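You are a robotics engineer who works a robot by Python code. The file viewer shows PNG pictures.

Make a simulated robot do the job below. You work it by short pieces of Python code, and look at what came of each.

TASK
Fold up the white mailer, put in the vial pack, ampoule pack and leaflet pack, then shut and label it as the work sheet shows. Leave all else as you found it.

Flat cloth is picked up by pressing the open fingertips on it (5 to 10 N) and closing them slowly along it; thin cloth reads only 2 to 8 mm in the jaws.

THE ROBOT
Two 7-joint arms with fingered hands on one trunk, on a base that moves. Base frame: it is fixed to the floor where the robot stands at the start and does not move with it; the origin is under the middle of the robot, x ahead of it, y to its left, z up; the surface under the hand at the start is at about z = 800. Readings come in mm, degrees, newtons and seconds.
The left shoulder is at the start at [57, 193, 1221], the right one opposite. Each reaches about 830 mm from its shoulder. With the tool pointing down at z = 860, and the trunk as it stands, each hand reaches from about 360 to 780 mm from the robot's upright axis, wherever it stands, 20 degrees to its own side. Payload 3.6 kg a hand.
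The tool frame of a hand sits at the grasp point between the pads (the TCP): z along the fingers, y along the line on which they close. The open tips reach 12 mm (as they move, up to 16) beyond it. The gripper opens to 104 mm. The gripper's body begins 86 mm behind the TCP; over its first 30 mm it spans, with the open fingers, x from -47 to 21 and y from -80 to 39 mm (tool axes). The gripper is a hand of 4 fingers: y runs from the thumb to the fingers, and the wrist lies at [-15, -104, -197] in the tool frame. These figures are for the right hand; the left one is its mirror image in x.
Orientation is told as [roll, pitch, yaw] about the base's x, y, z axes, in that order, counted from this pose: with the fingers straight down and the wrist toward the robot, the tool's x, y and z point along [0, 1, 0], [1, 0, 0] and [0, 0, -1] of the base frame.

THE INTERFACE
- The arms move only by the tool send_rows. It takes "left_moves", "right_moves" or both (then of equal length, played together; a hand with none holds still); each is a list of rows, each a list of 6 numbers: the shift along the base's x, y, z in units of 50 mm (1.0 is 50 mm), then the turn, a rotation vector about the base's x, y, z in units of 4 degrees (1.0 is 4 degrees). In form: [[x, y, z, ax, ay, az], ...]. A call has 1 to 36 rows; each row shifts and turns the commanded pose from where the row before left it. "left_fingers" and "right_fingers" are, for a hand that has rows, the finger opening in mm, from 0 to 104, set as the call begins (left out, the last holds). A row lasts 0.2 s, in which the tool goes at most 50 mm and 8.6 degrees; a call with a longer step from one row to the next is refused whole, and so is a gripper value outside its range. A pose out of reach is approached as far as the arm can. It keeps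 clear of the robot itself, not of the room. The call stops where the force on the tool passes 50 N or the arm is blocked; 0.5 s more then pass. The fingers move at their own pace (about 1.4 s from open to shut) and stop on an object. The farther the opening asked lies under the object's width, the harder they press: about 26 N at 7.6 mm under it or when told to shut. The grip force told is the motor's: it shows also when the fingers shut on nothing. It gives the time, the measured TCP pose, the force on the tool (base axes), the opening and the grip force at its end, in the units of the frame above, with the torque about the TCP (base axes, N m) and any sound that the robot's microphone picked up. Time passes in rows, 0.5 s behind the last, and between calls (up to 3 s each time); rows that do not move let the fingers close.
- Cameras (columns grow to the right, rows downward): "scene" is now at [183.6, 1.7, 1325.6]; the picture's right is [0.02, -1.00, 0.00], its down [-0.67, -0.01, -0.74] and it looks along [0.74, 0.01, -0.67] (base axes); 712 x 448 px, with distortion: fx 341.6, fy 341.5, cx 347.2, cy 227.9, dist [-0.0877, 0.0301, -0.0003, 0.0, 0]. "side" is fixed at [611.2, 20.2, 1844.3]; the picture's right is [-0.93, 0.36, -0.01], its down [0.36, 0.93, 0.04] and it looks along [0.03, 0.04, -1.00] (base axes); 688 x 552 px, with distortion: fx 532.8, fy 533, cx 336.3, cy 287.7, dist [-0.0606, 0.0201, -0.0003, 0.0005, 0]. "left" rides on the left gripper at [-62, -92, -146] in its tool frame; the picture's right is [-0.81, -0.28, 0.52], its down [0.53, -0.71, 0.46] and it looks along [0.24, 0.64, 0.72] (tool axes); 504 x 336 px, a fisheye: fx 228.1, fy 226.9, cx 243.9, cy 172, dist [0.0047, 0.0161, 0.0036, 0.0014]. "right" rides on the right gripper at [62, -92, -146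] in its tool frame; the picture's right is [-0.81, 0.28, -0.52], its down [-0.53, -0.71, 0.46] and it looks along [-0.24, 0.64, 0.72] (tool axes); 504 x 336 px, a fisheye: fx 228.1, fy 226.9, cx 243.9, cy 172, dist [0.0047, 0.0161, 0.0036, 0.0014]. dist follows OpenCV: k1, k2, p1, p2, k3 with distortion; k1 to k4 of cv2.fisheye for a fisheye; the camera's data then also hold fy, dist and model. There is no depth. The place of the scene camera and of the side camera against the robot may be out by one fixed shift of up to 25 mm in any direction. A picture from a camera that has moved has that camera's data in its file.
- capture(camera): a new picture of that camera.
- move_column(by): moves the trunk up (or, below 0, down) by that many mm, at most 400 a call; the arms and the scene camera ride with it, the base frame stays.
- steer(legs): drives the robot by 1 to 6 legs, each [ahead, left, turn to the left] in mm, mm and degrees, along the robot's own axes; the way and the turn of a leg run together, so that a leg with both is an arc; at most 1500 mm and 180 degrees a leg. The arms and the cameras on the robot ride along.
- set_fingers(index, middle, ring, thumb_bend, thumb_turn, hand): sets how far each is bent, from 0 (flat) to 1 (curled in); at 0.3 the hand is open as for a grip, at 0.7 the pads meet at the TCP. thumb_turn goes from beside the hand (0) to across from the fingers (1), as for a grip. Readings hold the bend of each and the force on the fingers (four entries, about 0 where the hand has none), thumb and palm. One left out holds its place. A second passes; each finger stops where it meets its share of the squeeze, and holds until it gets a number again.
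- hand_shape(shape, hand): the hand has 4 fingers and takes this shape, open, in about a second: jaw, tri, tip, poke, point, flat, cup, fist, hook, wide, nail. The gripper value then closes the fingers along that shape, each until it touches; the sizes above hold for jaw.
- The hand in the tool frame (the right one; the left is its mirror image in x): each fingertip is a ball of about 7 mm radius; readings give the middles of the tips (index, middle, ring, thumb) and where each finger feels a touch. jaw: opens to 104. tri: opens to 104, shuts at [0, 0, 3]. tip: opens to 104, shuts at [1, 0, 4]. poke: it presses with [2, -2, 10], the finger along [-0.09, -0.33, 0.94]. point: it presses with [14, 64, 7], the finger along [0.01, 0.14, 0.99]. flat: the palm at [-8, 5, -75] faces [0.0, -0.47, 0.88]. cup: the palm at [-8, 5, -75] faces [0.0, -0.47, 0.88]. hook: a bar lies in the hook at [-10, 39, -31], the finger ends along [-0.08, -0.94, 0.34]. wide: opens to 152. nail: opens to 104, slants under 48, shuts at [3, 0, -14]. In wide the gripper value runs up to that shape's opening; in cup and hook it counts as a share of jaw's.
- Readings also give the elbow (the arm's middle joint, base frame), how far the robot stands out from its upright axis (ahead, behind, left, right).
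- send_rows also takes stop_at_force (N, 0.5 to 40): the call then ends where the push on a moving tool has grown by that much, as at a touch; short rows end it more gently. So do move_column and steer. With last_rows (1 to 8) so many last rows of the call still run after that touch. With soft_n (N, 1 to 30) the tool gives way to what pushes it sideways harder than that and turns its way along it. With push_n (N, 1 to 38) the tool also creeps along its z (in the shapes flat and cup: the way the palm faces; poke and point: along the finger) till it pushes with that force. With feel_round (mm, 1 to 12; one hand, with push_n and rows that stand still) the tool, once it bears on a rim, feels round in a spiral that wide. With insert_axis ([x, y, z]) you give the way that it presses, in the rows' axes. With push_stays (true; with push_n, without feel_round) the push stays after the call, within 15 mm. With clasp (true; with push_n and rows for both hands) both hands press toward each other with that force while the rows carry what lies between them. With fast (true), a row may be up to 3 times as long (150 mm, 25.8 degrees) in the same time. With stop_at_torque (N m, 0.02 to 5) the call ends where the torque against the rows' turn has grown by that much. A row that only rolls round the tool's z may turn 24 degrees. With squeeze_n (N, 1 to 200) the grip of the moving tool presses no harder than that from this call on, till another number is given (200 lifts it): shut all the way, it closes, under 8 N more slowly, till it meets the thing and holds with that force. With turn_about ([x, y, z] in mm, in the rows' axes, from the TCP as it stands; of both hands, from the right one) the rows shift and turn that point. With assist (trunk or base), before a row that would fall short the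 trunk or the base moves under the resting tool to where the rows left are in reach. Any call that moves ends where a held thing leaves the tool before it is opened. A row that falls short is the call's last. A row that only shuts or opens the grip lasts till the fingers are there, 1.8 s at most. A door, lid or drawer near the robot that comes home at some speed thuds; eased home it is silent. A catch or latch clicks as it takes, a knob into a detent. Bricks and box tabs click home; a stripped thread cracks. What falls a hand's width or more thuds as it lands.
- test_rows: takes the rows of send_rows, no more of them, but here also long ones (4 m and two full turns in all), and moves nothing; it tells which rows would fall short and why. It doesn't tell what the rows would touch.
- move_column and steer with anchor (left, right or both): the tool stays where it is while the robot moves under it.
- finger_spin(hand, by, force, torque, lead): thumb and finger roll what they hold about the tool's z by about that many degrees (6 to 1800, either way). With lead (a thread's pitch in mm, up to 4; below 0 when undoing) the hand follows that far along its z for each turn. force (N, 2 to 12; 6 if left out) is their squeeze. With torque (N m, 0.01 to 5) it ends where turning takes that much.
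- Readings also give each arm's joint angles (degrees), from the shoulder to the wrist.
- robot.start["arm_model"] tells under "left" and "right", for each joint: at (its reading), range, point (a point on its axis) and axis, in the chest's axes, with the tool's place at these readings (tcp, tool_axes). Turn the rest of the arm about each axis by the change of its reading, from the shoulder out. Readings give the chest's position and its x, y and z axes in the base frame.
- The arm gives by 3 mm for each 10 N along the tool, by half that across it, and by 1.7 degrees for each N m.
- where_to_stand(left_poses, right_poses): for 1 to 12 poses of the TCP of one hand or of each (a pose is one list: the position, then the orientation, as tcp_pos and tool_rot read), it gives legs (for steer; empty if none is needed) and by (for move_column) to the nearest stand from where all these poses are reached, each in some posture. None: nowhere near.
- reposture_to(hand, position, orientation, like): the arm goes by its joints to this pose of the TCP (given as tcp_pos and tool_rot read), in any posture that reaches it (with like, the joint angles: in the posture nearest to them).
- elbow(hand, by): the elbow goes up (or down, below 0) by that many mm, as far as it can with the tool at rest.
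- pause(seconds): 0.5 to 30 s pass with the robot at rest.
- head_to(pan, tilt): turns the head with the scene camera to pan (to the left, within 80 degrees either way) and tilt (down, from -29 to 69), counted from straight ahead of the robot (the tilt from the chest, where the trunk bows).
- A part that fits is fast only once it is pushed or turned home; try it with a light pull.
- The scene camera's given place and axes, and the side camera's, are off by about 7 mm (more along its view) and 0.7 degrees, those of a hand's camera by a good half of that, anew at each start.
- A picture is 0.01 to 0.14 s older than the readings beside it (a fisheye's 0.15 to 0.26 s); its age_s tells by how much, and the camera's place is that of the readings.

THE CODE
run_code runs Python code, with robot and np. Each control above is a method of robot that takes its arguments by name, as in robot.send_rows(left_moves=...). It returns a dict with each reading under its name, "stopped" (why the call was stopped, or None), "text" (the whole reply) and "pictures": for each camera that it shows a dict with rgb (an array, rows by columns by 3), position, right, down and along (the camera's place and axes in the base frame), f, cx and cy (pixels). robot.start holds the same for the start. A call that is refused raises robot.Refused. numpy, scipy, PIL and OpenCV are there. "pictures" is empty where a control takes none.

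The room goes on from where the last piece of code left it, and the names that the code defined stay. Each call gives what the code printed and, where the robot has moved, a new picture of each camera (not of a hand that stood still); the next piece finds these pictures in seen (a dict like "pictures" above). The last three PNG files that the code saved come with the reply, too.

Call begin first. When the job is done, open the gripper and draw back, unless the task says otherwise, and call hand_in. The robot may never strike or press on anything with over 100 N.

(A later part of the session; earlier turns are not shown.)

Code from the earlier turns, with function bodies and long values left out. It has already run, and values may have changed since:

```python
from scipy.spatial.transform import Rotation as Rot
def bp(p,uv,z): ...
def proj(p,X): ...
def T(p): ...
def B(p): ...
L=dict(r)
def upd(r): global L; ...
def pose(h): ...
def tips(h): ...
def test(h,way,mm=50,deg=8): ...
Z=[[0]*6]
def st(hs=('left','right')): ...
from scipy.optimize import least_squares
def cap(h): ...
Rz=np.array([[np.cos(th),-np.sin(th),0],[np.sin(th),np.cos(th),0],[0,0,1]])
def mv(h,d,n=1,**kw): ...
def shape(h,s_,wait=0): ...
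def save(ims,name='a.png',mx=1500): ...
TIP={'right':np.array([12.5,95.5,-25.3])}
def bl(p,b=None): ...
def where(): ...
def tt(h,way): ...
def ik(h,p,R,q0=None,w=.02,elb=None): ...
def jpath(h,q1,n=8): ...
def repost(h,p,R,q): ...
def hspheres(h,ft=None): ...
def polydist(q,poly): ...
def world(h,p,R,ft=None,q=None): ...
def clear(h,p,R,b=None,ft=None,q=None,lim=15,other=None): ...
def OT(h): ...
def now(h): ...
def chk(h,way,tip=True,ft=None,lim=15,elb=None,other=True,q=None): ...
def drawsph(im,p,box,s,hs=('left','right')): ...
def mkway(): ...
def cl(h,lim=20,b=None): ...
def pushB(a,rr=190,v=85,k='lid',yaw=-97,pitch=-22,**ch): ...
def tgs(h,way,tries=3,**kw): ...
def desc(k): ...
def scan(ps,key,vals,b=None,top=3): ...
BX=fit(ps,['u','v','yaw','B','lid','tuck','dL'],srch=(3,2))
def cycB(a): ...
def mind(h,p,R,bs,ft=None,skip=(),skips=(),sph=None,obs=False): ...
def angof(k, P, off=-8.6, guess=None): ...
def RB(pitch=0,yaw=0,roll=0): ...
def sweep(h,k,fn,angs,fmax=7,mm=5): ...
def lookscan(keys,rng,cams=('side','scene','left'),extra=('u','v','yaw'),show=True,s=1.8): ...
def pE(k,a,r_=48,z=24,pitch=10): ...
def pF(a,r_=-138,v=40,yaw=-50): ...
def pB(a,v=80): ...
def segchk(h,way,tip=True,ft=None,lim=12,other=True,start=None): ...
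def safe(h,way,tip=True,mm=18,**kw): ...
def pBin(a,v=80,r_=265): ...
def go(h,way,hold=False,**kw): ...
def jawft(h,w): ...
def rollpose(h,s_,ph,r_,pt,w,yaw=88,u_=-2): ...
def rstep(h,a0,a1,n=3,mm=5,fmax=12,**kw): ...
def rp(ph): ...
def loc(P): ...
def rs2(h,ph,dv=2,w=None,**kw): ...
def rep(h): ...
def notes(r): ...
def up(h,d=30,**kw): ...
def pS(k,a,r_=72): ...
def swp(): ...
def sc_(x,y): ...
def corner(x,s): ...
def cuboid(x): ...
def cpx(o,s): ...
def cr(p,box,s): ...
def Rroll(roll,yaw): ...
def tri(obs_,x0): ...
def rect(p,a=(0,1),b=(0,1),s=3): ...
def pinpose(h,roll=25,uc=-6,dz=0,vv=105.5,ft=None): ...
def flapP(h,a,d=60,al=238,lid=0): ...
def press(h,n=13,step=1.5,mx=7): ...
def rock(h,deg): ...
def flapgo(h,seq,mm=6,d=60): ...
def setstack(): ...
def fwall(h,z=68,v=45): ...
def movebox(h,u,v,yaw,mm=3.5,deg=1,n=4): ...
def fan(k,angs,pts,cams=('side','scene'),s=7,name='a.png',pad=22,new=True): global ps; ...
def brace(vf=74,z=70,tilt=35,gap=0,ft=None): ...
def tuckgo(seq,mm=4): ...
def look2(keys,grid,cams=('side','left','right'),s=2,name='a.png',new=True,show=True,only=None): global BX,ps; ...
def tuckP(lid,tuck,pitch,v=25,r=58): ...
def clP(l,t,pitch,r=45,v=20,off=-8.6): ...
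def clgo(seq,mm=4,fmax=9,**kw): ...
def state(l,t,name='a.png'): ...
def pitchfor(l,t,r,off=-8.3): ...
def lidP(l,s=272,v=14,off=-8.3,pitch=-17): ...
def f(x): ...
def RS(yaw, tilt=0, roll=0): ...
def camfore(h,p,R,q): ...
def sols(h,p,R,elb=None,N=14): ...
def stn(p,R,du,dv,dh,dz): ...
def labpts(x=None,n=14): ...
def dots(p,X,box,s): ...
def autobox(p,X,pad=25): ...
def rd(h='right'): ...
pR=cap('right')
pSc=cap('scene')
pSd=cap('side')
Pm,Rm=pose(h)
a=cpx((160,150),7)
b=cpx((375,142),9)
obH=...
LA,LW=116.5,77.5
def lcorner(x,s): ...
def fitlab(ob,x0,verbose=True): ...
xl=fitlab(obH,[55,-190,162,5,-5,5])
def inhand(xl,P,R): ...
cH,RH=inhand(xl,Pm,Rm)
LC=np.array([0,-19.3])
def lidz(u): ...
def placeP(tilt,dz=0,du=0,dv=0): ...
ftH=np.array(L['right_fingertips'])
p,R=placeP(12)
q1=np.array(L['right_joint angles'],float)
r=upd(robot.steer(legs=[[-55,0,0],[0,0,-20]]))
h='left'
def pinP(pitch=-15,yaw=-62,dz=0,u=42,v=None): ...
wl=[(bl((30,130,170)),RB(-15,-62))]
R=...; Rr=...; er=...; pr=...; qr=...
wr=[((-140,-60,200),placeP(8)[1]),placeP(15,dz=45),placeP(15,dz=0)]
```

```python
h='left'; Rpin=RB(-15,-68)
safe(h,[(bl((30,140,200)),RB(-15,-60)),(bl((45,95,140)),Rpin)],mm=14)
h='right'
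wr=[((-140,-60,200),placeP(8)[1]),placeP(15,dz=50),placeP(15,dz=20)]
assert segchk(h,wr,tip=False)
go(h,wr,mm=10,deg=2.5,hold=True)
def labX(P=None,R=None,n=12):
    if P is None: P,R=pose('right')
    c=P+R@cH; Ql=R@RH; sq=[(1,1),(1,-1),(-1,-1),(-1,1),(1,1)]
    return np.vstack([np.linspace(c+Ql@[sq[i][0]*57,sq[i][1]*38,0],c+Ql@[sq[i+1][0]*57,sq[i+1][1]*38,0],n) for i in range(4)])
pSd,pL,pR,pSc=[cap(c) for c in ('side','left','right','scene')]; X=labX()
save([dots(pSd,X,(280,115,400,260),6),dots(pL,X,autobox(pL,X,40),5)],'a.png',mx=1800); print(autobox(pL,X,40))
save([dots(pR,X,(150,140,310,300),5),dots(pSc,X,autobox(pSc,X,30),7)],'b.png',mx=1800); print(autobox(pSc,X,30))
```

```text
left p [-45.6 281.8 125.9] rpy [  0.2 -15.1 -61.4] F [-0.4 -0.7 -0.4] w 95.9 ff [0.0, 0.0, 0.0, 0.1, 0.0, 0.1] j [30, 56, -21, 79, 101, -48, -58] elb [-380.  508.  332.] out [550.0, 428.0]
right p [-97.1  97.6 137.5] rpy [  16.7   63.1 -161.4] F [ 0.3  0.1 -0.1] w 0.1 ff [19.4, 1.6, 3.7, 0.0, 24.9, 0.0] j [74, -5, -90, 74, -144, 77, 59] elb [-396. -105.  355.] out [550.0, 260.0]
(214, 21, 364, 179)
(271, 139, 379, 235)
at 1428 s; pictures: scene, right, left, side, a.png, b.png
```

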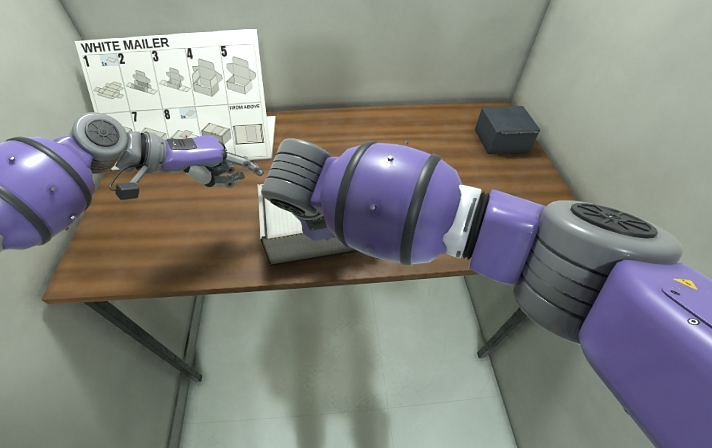

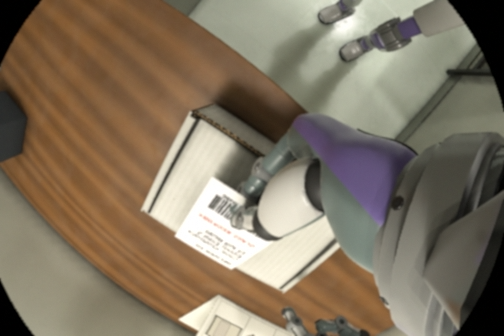

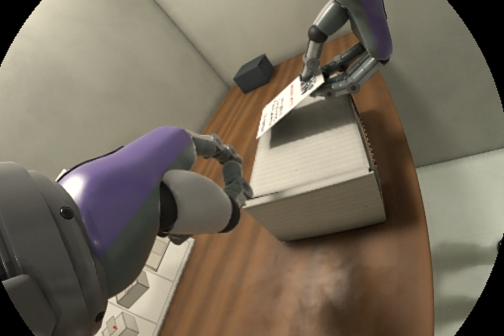

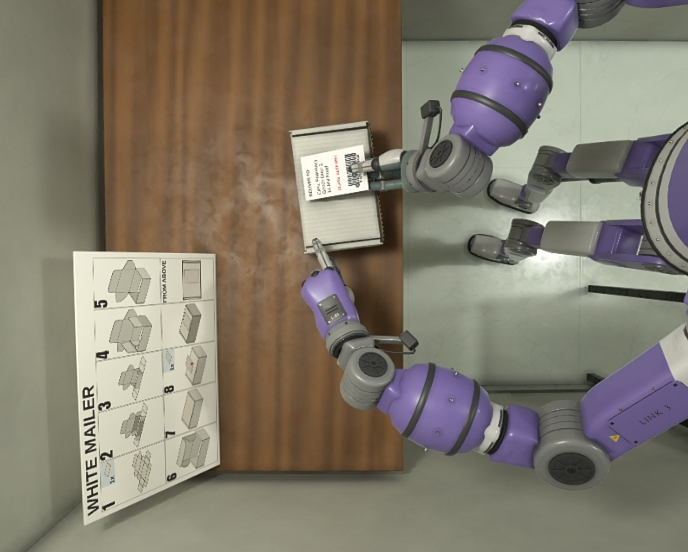

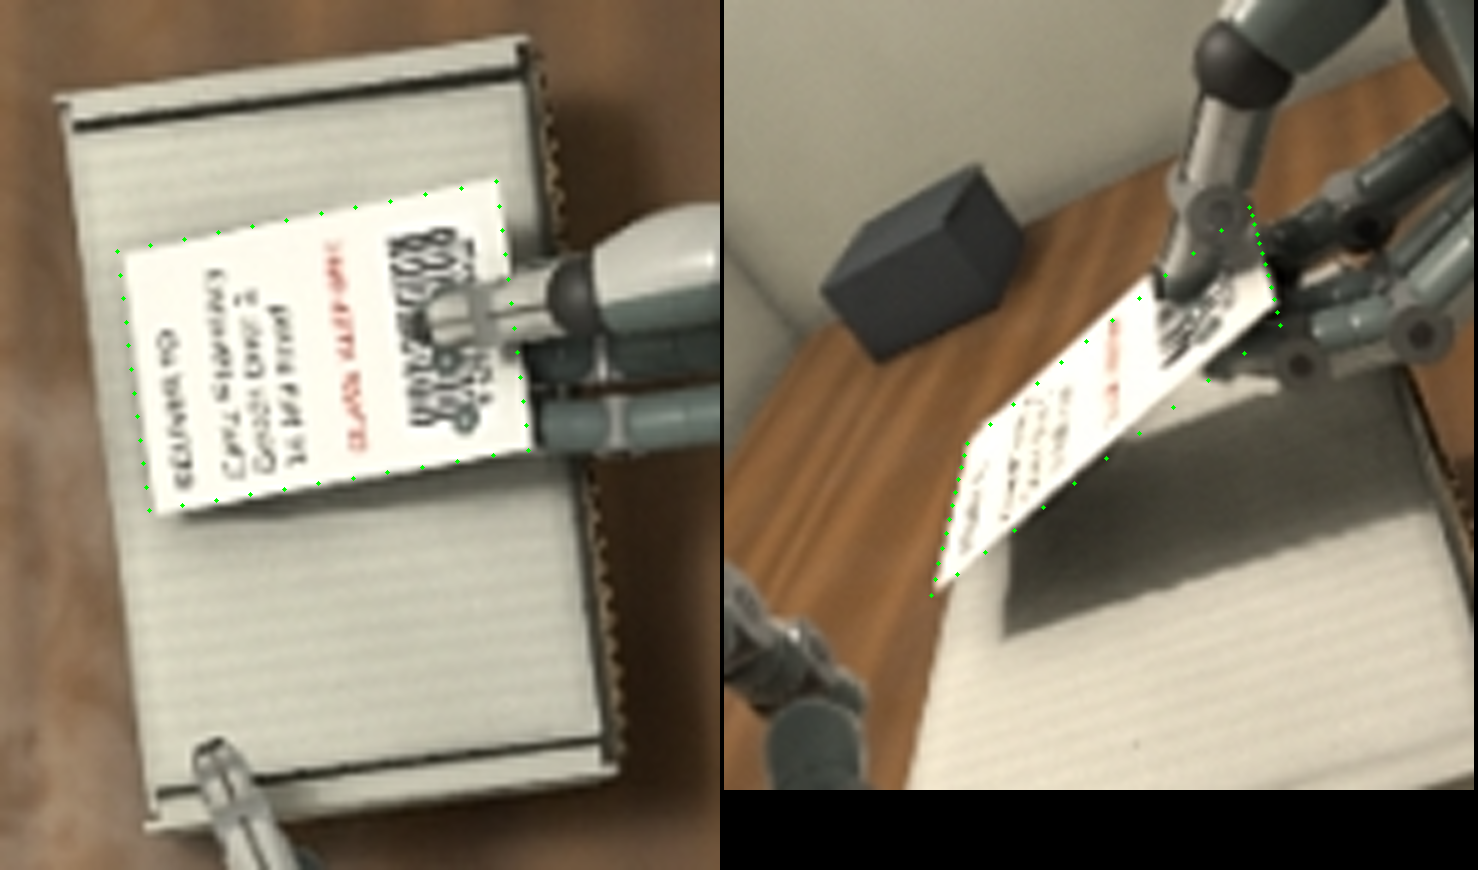

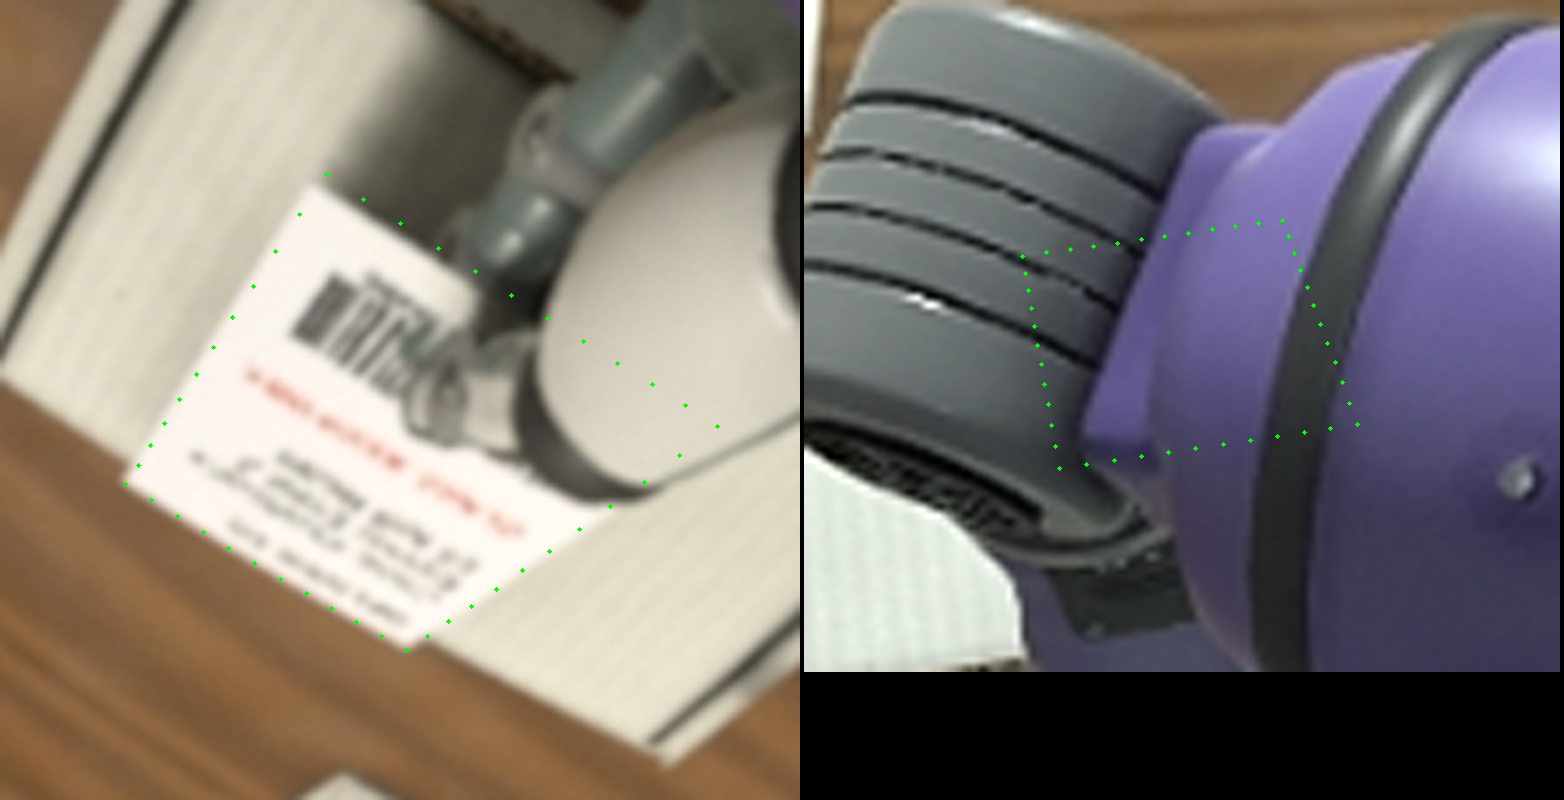

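```python
a=cpx((280,115),6); b=cpx((214,21),5); c=cpx((150,140),5)
ob=[(pSd,(1,-1),a(124,252)),(pSd,(-1,-1),a(497,179)),(pSd,(-1,1),a(533,449)),(pSd,(1,1),a(158,514)),(pL,(1,-1),b(244,436)),(pL,(1,1),b(210,592)),(pL,(-1,1),b(554,302)),(pR,(-1,-1),c(309,183)),(pR,(1,-1),c(123,480)),(pR,(1,1),c(410,651))]
LA,LW=115.5,77
xl=fitlab(ob,[-58,102,126,0,15,6.5]); Pm,Rm=pose('right'); cH,RH=inhand(xl,Pm,Rm)
print('label corners local',loc(np.array([lcorner(xl,s_) for s_ in ((1,1),(1,-1),(-1,-1),(-1,1))])).round(1))
# box top corners in the same side picture
for nm,uv in (('back-right',a(55,97)),('front-right',a(528,33)),('front-left',a(617,775)),('back-left',a(146,830))): print(nm,loc(T(bp(pSd,uv,891.5))).round(1))
ps=[pSd,pL,pR]; print(fit2(ps,['u','v','yaw','lid'],srch=(3,2),verbose=True) is None)
ftH=np.array(L['right_fingertips'])
for tilt in (12,13,14,15):
    p,R=placeP(tilt); print(tilt,loc(p).round(1),clear(h,p,R,ft=ftH,lim=15))
```

```text
[-58.6 102.5 127.8  -0.5  17.7   6.7] [-0.7 -0.6  0.5 -1.1  0.3 -0.4 -0.7 -0.4 -0.   0.5  0.1  0.3 -0.5 -0.2
  0.8 -0.   0.1  0.7  0.3 -0.5]
label corners local [[ 57.8  18.7 108. ]
 [ 58.3 -58.3 108.7]
 [-51.8 -58.6 143.7]
 [-52.2  18.4 143. ]]
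back-right [[  72.8 -109.3   89.5]]
front-right [[ -68.8 -110.5   89.5]]
front-left [[-68.4 110.8  89.5]]
back-left [[ 72.9 109.8  89.5]]
{'u': -63.5, 'v': 121.2, 'yaw': 6.4, 'lid': 93.2} n 919 med 0.47
False
12 [-38.3 -19.6 106.7] F:mid2=-7 lid:mid2=-2 tuck:mid2=-2
13 [-37.9 -19.6 108.3] F:mid2=-5 lid:mid2=0 tuck:mid2=0
14 [-37.6 -19.6 110. ] F:mid2=-3 lid:mid2=2 tuck:mid2=2
15 [-37.2 -19.6 111.6] F:mid2=-1 lid:mid2=4 tuck:mid2=4
at 1428 s; pictures: none, as the robot has not moved
```

```python
import inspect
print(BX, TIP, cH, RH)
print(pose('right'), pose('left'))
ps={c:cap(c) for c in ['side','left','right','scene']}
from PIL import Image
save([ps['side']['rgb'],ps['scene']['rgb']],'a.png')
save([ps['left']['rgb'],ps['right']['rgb']],'b.png')
```

```text
{'F': 90.5, 'B': 89.5, 'eFL': 90, 'eFR': 90, 'eBL': 90, 'eBR': 90, 'sL': 90, 'sR': 90, 'rL': 90, 'rR': 90, 'iL': 90, 'iR': 90, 'lid': 93.1408123138165, 'dL': 88, 'dR': 88, 'tuck': 88, 'u': -63.9101472185742, 'v': 122.01334969161007, 'yaw': 6.5496033786325425, 'z': 2.0} {'right': array([14.3, 63.3, -0.6]), 'left': array([-14.2,  62.7,   0.1])} [-3.7 -8.6 38.8] [[-0.1 -1.   0.1]
 [-0.2 -0.1 -1. ]
 [ 1.  -0.1 -0.1]]
(array([-97.1,  97.6, 137.5]), array([[ 0.1, -0.4,  0.9],
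       [-1. , -0.1, -0. ],
       [ 0.1, -0.9, -0.4]])) (array([-44.3, 281.3, 125.7]), array([[ 0.9,  0.5,  0.1],
       [ 0.5, -0.8, -0.2],
       [ 0. ,  0.3, -1. ]]))
at 1428 s; pictures: a.png, b.png
```

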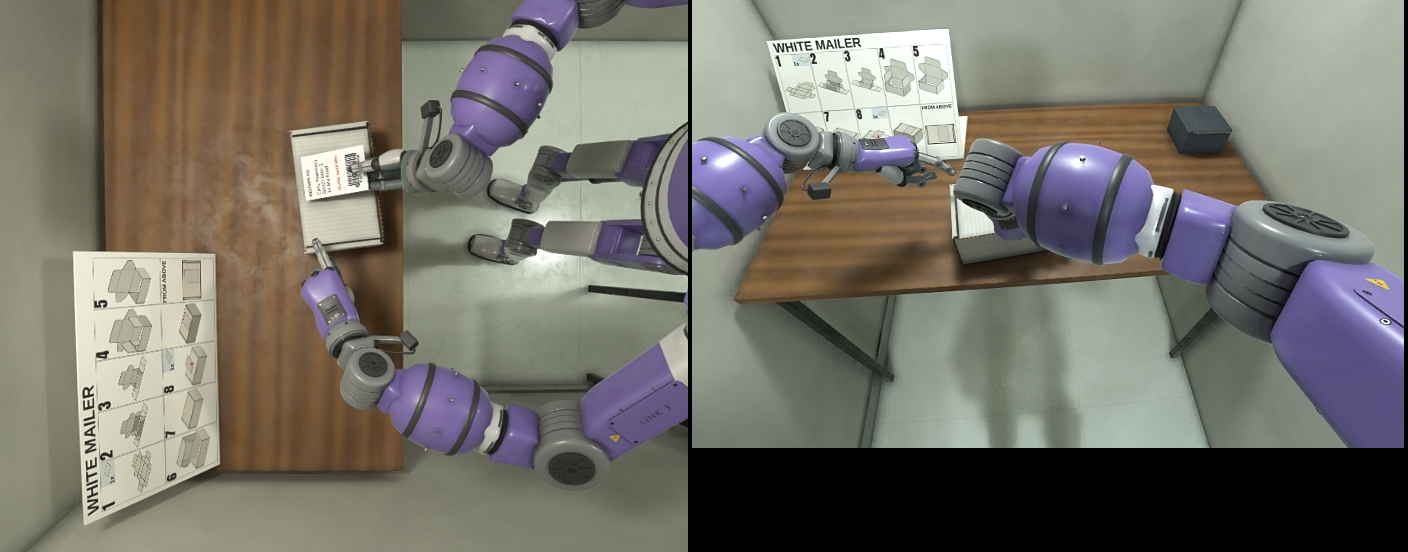

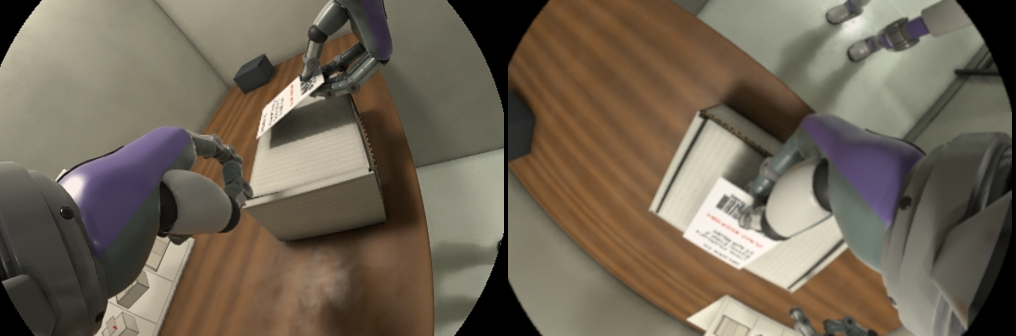

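```python
save([cr(ps['scene'],(170,90,290,170),8),cr(ps['side'],(150,245,230,400),5)],'a.png',1900)
save([dots(ps['side'],labX(),(270,110,420,270),5),dots(ps['left'],labX(),(220,40,400,250),4)],'b.png',1900)
print(placeP(17.7)[0],pose('right')[0], loc(tips('right')))
```

```text
[-97.5  98.4 118.1] [-97.1  97.6 137.5] [[-33.4 -26.6 131.8]
 [-31.9 -10.8 130.7]
 [-34.6   7.9 130.7]
 [-31.  -20.2 139.9]]
at 1428 s; pictures: a.png, b.png
```

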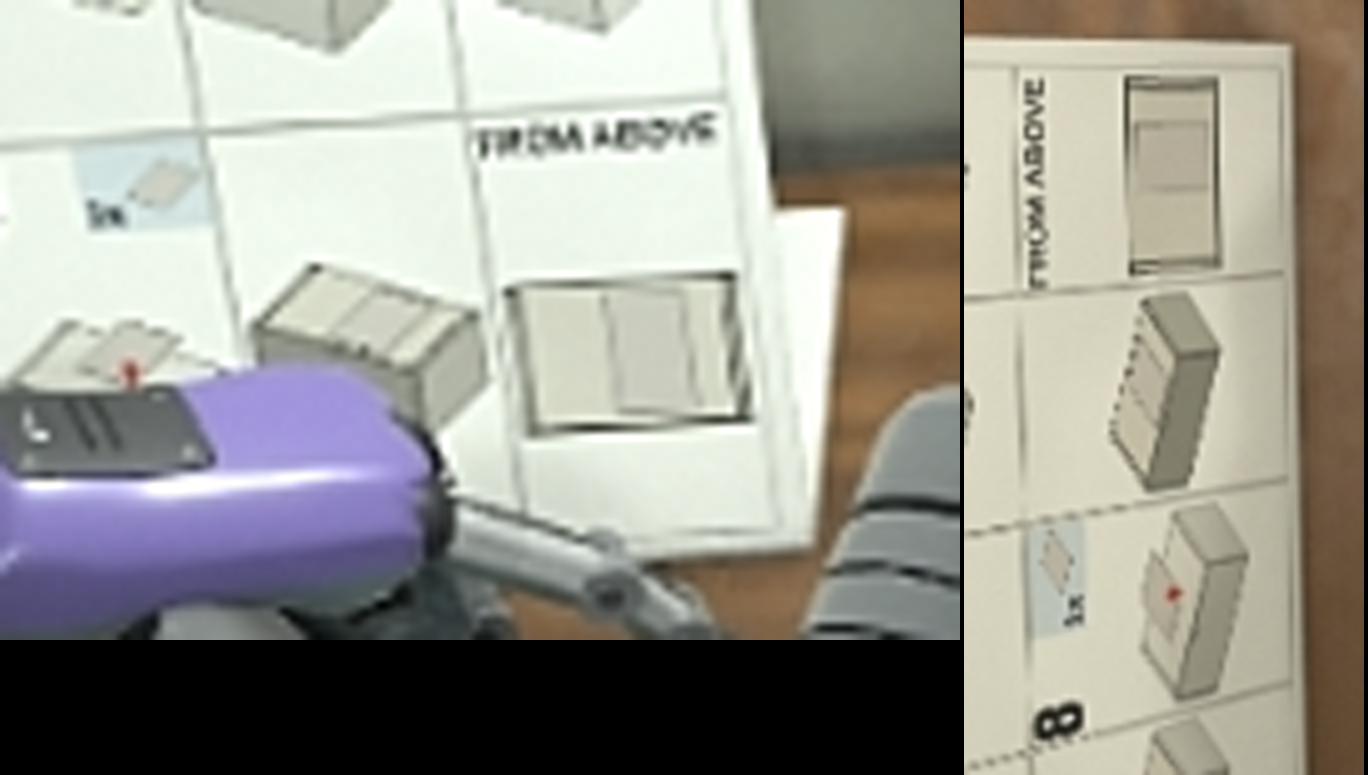

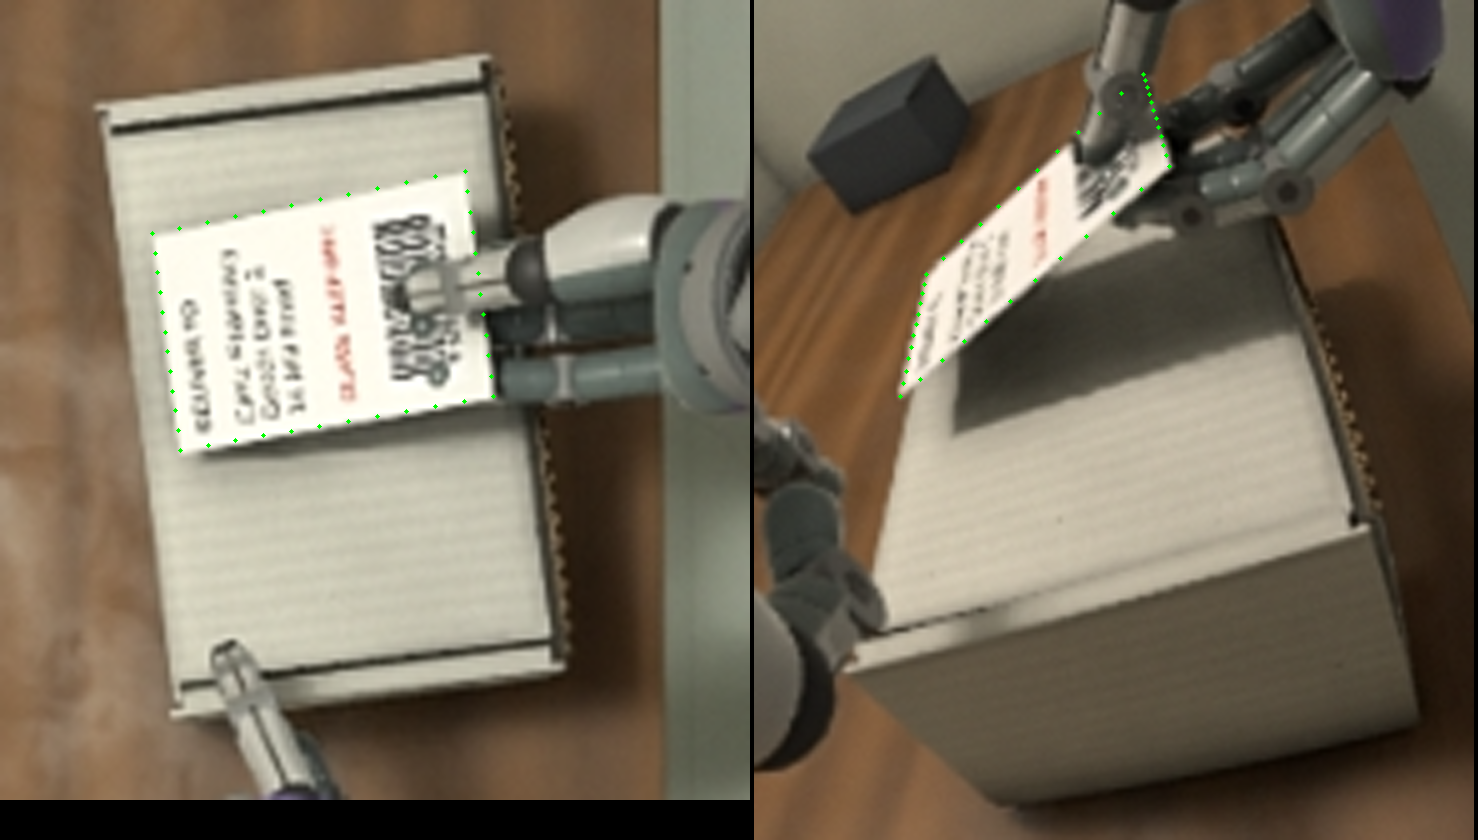

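```python
P,R=placeP(17.7,dz=6)
go('right',[(P,R)],mm=5,hold=True)
upd(robot.send_rows(right_moves=Z*3)); rd('right')
r=mv('right',[0,0,-4.5],3,wait=3,stop_at_force=1.0); rd('right'); print(r['stopped'])
ps={c:cap(c) for c in ['side','left','right']}
save([dots(ps['side'],labX(),(270,110,420,270),5),dots(ps['left'],labX(),(220,40,400,250),4)],'b.png',1900)
print(loc(labX()[[0,12,24,36]]))
```

```text
right p [-98.3  97.6 124.5] rpy [  15.6   63.2 -162.3] F [-0.5 -0.3  0.1] w 0.1 ff [19.4, 2.1, 3.6, 0.0, 25.1, 0.0] j [73, -5, -90, 72, -145, 75, 59] elb [-400. -106.  348.] out [550.0, 260.0]
[-98.3  97.9 124.8] F [ 0.2 -0.1 -0.1] [19.3, 2.2, 3.7, 0.0, 25.1, 0.0] [5.5, 2.9, 4.3] [[6.6, -1.9, 3.4], [-9.9, -2.2, 3.3], [-26.9, -4.1, -1.0], [0.9, -2.2, 2.2]]
[-97.3  98.1 120.7] F [-0.   0.   0.2] [19.4, 2.1, 3.6, 0.1, 25.1, 0.1] [5.5, 2.9, 4.3] [[6.6, -1.0, 3.8], [-10.0, -1.9, 4.7], [-26.9, -4.3, 0.1], [-0.4, -2.3, 2.7]]
None
[[ 56.9  19.   91.8]
 [ 57.4 -57.   91.8]
 [-51.2 -57.7 126.3]
 [-51.8  18.3 126.3]]
at 1432 s; pictures: scene, right, side, b.png
```

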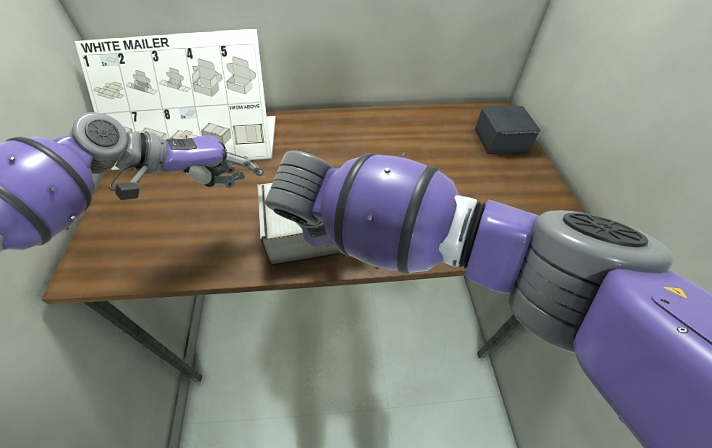

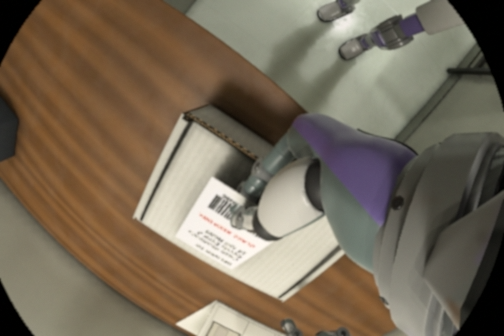

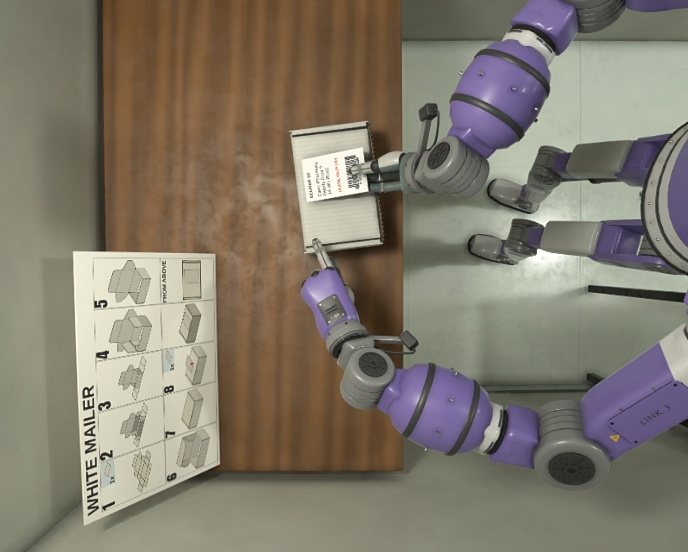

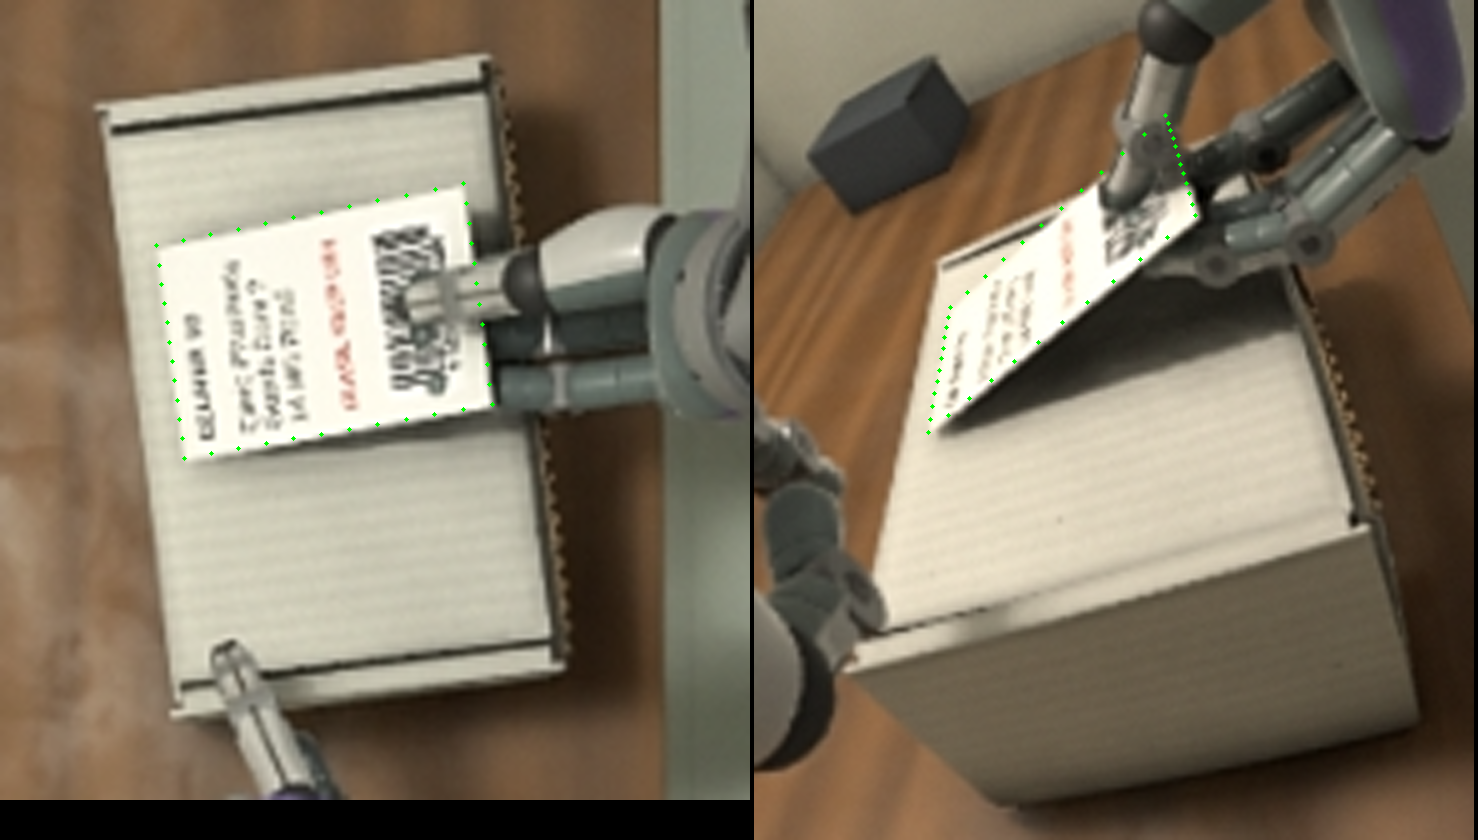

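```python
for i in range(3):
    r=mv('right',[0,0,-1.4],1,wait=3); rd('right'); print(loc(labX()[[0,12,24,36]])[:,2])
    ff=L['right_finger forces']
    if abs(ff[0]-19.4)>.6 or abs(ff[4]-25.1)>.6 or (Rz.T@L['right_mean force'])[2]>.7: break
ps={c:cap(c) for c in ['side','left','right']}
save([dots(ps['side'],labX(),(270,110,420,270),5),dots(ps['left'],labX(),(220,40,400,250),4)],'b.png',1900)
```

```text
[-96.5  98.3 120. ] F [ 0.2 -0.2  0.2] [19.4, 2.1, 3.6, 0.1, 25.1, 0.1] [5.5, 2.9, 4.3] [[7.6, -0.7, 2.6], [-10.0, -2.1, 4.2], [-27.0, -4.0, -1.3], [-0.2, -1.4, 3.0]]
[ 91.1  91.1 125.6 125.6]
[-97.2  98.8 118. ] F [0.  0.1 0.2] [19.5, 2.0, 3.8, 0.1, 25.4, 0.1] [5.5, 2.9, 4.3] [[5.7, -1.3, 2.8], [-10.4, -1.7, 2.8], [-26.3, -4.5, -0.7], [0.2, -1.8, 3.1]]
[ 89.2  89.3 123.6 123.6]
[-96.7  98.2 116.2] F [-0.1 -0.   0.5] [19.3, 2.2, 3.7, 0.0, 25.6, 0.1] [5.5, 2.9, 4.3] [[5.8, -1.2, 2.9], [-10.3, -1.6, 3.4], [-27.2, -4.5, -1.3], [-0.6, -1.9, 3.1]]
[ 87.4  87.5 121.8 121.8]
at 1434 s; pictures: scene, right, side, b.png
```

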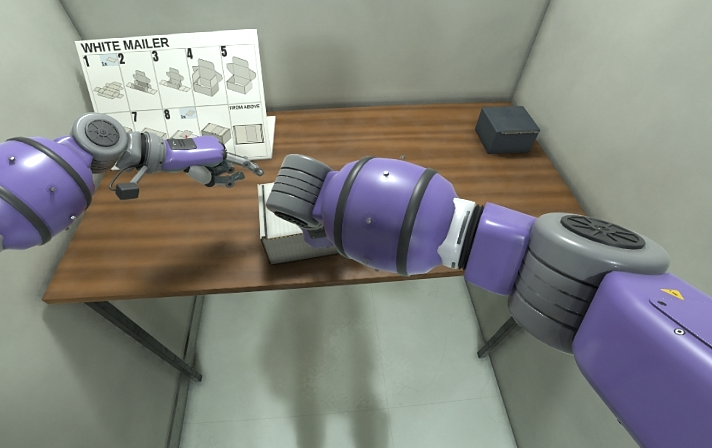

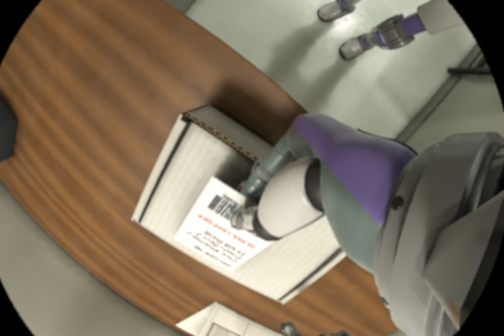

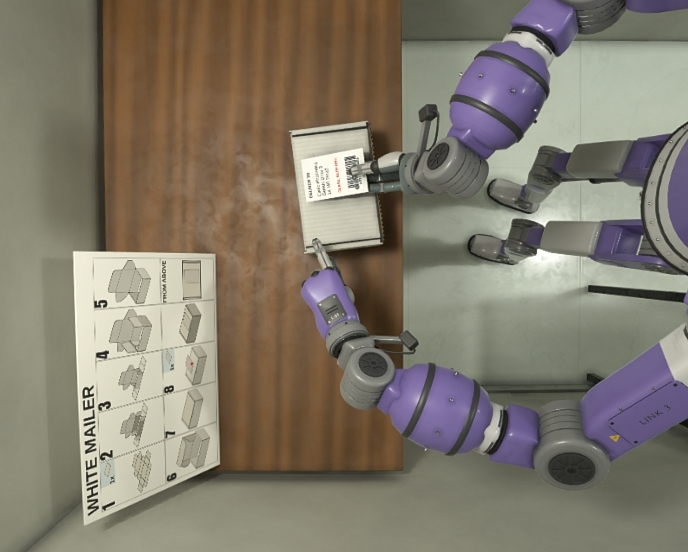

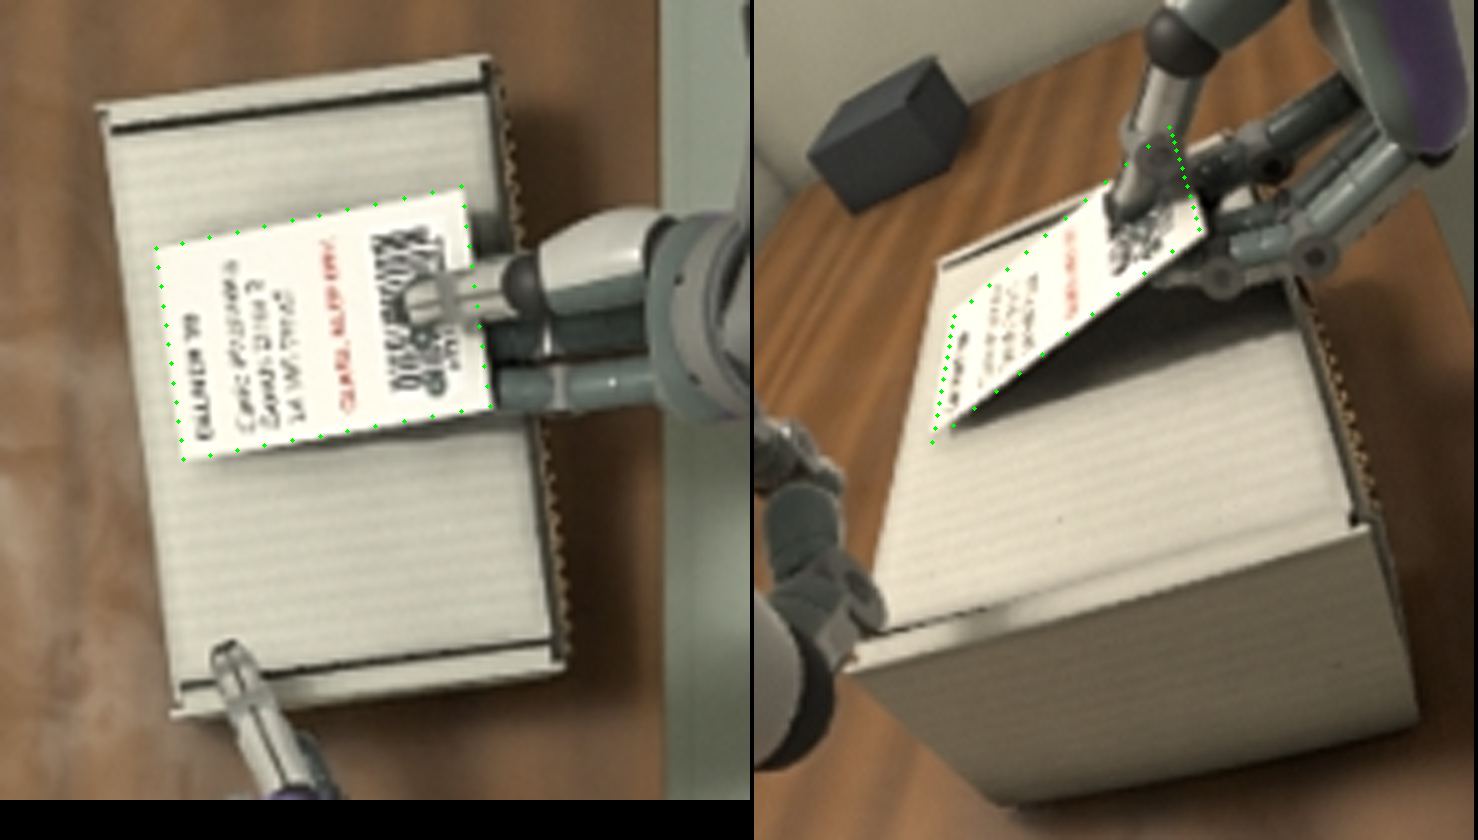

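```python
q,R=pinP(-15,-68,dz=5+14,u=43)
q0=q.copy(); q0[2]=138
tgs('left',[(q0,R),(q,R)],mm=14)
upd(robot.send_rows(left_moves=Z*3)); rd('left'); print(loc(tips('left')))
ps={c:cap(c) for c in ['side','left','right']}
save([dots(ps['side'],labX(),(270,110,420,270),5),dots(ps['right'],labX(),(130,130,330,330),4)],'b.png',1900)
```

```text
left p [-36.3 169.3  99.3] rpy [ -0.2 -14.8 -61.2] F [ 0.5 -0.2  0.7] w 95.9 ff [0.0, 0.0, 0.0, 0.1, 0.0, 0.1] j [40, 45, -33, 78, 85, -43, -44] elb [-348.  446.  304.] out [478.0, 260.0]
[-36.5 169.4  99.4] F [ 0.1 -0.1 -0.2] [0.1, 0.1, 0.1, 0.1, 0.0, 0.0] [-14.2, 62.7, 0.1] [None, None, None, [-3.0, -51.9, 6.7]]
[[ 42.4 -17.6 113.4]
 [ 33.7  67.9 150.9]
 [ 46.3  76.7 154.7]
 [ 24.4  15.7 130.3]]
at 1438 s; pictures: scene, left, side, b.png
```

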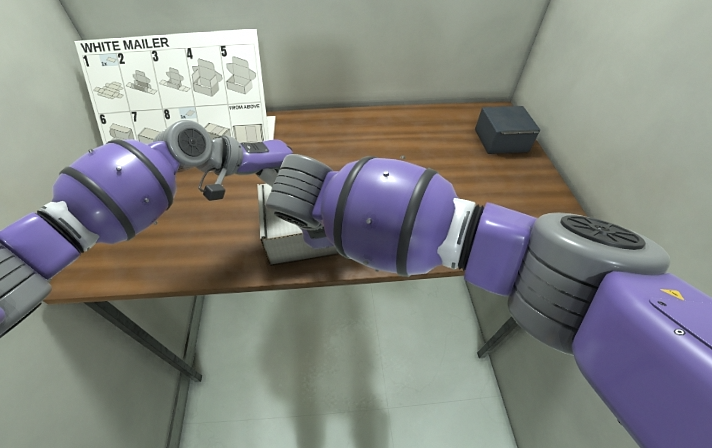

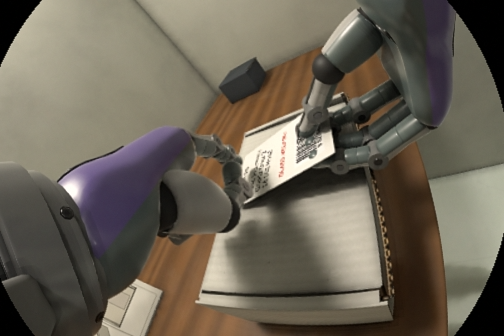

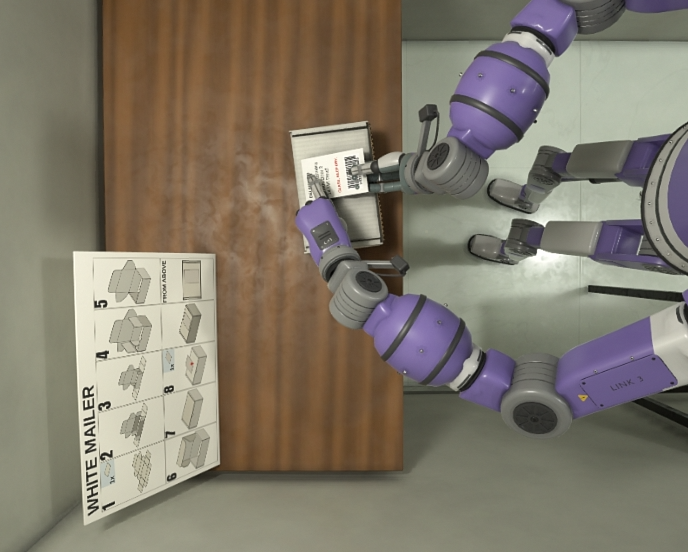

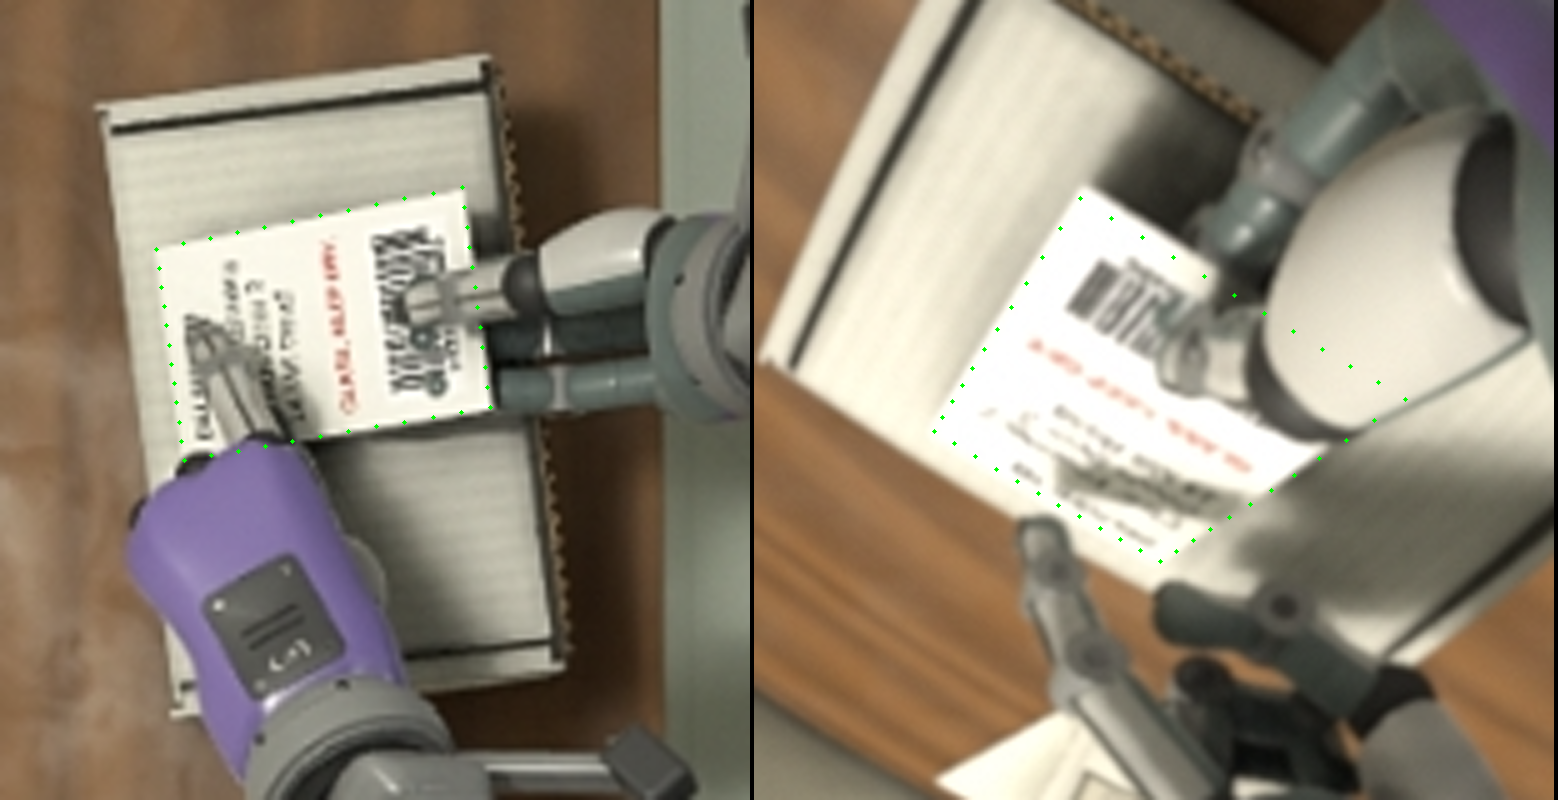

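```python
q,R=pinP(-15,-68,dz=5+4,u=44)
tgs('left',[(q,R)],mm=5)
upd(robot.send_rows(left_moves=Z*3)); rd('left'); print(loc(tips('left'))[0])
for i in range(8):
    r=mv('left',[0,0,-1.2],1,wait=3); print(loc(tips('left'))[0],L['left_finger forces'],L['right_finger forces'],(Rz.T@L['left_mean force']).round(1))
    if L['left_finger forces'][0]>.5: break
ps={c:cap(c) for c in ['side','left','right']}
save([cr(ps['left'],(190,80,400,260),4),dots(ps['right'],labX(),(130,130,330,330),4)],'b.png',1900)
```

```text
left p [-33.5 168.   91.4] rpy [  0.2 -15.1 -61.9] F [-1.   0.3  0.1] w 95.9 ff [0.1, 0.0, 0.1, 0.0, 0.0, 0.0] j [40, 43, -33, 76, 86, -43, -47] elb [-345.  440.  300.] out [476.0, 260.0]
[-33.7 168.1  91.1] F [ 0.2  0.3 -0. ] [0.0, 0.0, 0.0, 0.1, 0.0, 0.0] [-14.2, 62.7, 0.1] [None, None, None, [-3.0, -51.9, 6.7]]
[ 44.3 -19.3 105.2]
[ 44.8 -19.7 103.1] [0.0, 0.0, 0.0, 0.0, 0.1, 0.0] [19.3, 2.1, 3.7, 0.0, 25.6, 0.0] [-0.3  0.1  0.2]
[ 45.3 -19.6 103.4] [0.0, 0.0, 0.1, 0.0, 0.0, 0.1] [19.3, 2.1, 3.8, 0.0, 25.7, 0.1] [-0.3 -0.2  0.1]
[ 44.  -19.7 102.4] [0.0, 0.0, 0.1, 0.0, 0.0, 0.1] [19.4, 2.0, 3.8, 0.0, 25.5, 0.0] [ 0.1 -0.1  0. ]
[ 44.8 -19.9 100.7] [0.0, 0.0, 0.0, 0.1, 0.0, 0.1] [19.2, 2.1, 3.8, 0.0, 25.6, 0.0] [ 0.  -0.4 -0.4]
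[ 44.2 -20.4 100.1] [0.2, 0.0, 0.0, 0.0, 0.0, 0.0] [19.5, 2.3, 2.3, 0.0, 24.3, 0.0] [ 0.1  0.  -0.3]
[ 44.6 -19.3  98.9] [1.2, 0.0, 0.1, 0.0, 0.0, 0.0] [20.0, 2.1, 1.8, 0.1, 24.1, 0.0] [0.1 0.1 0.9]
at 1445 s; pictures: scene, left, side, b.png
```

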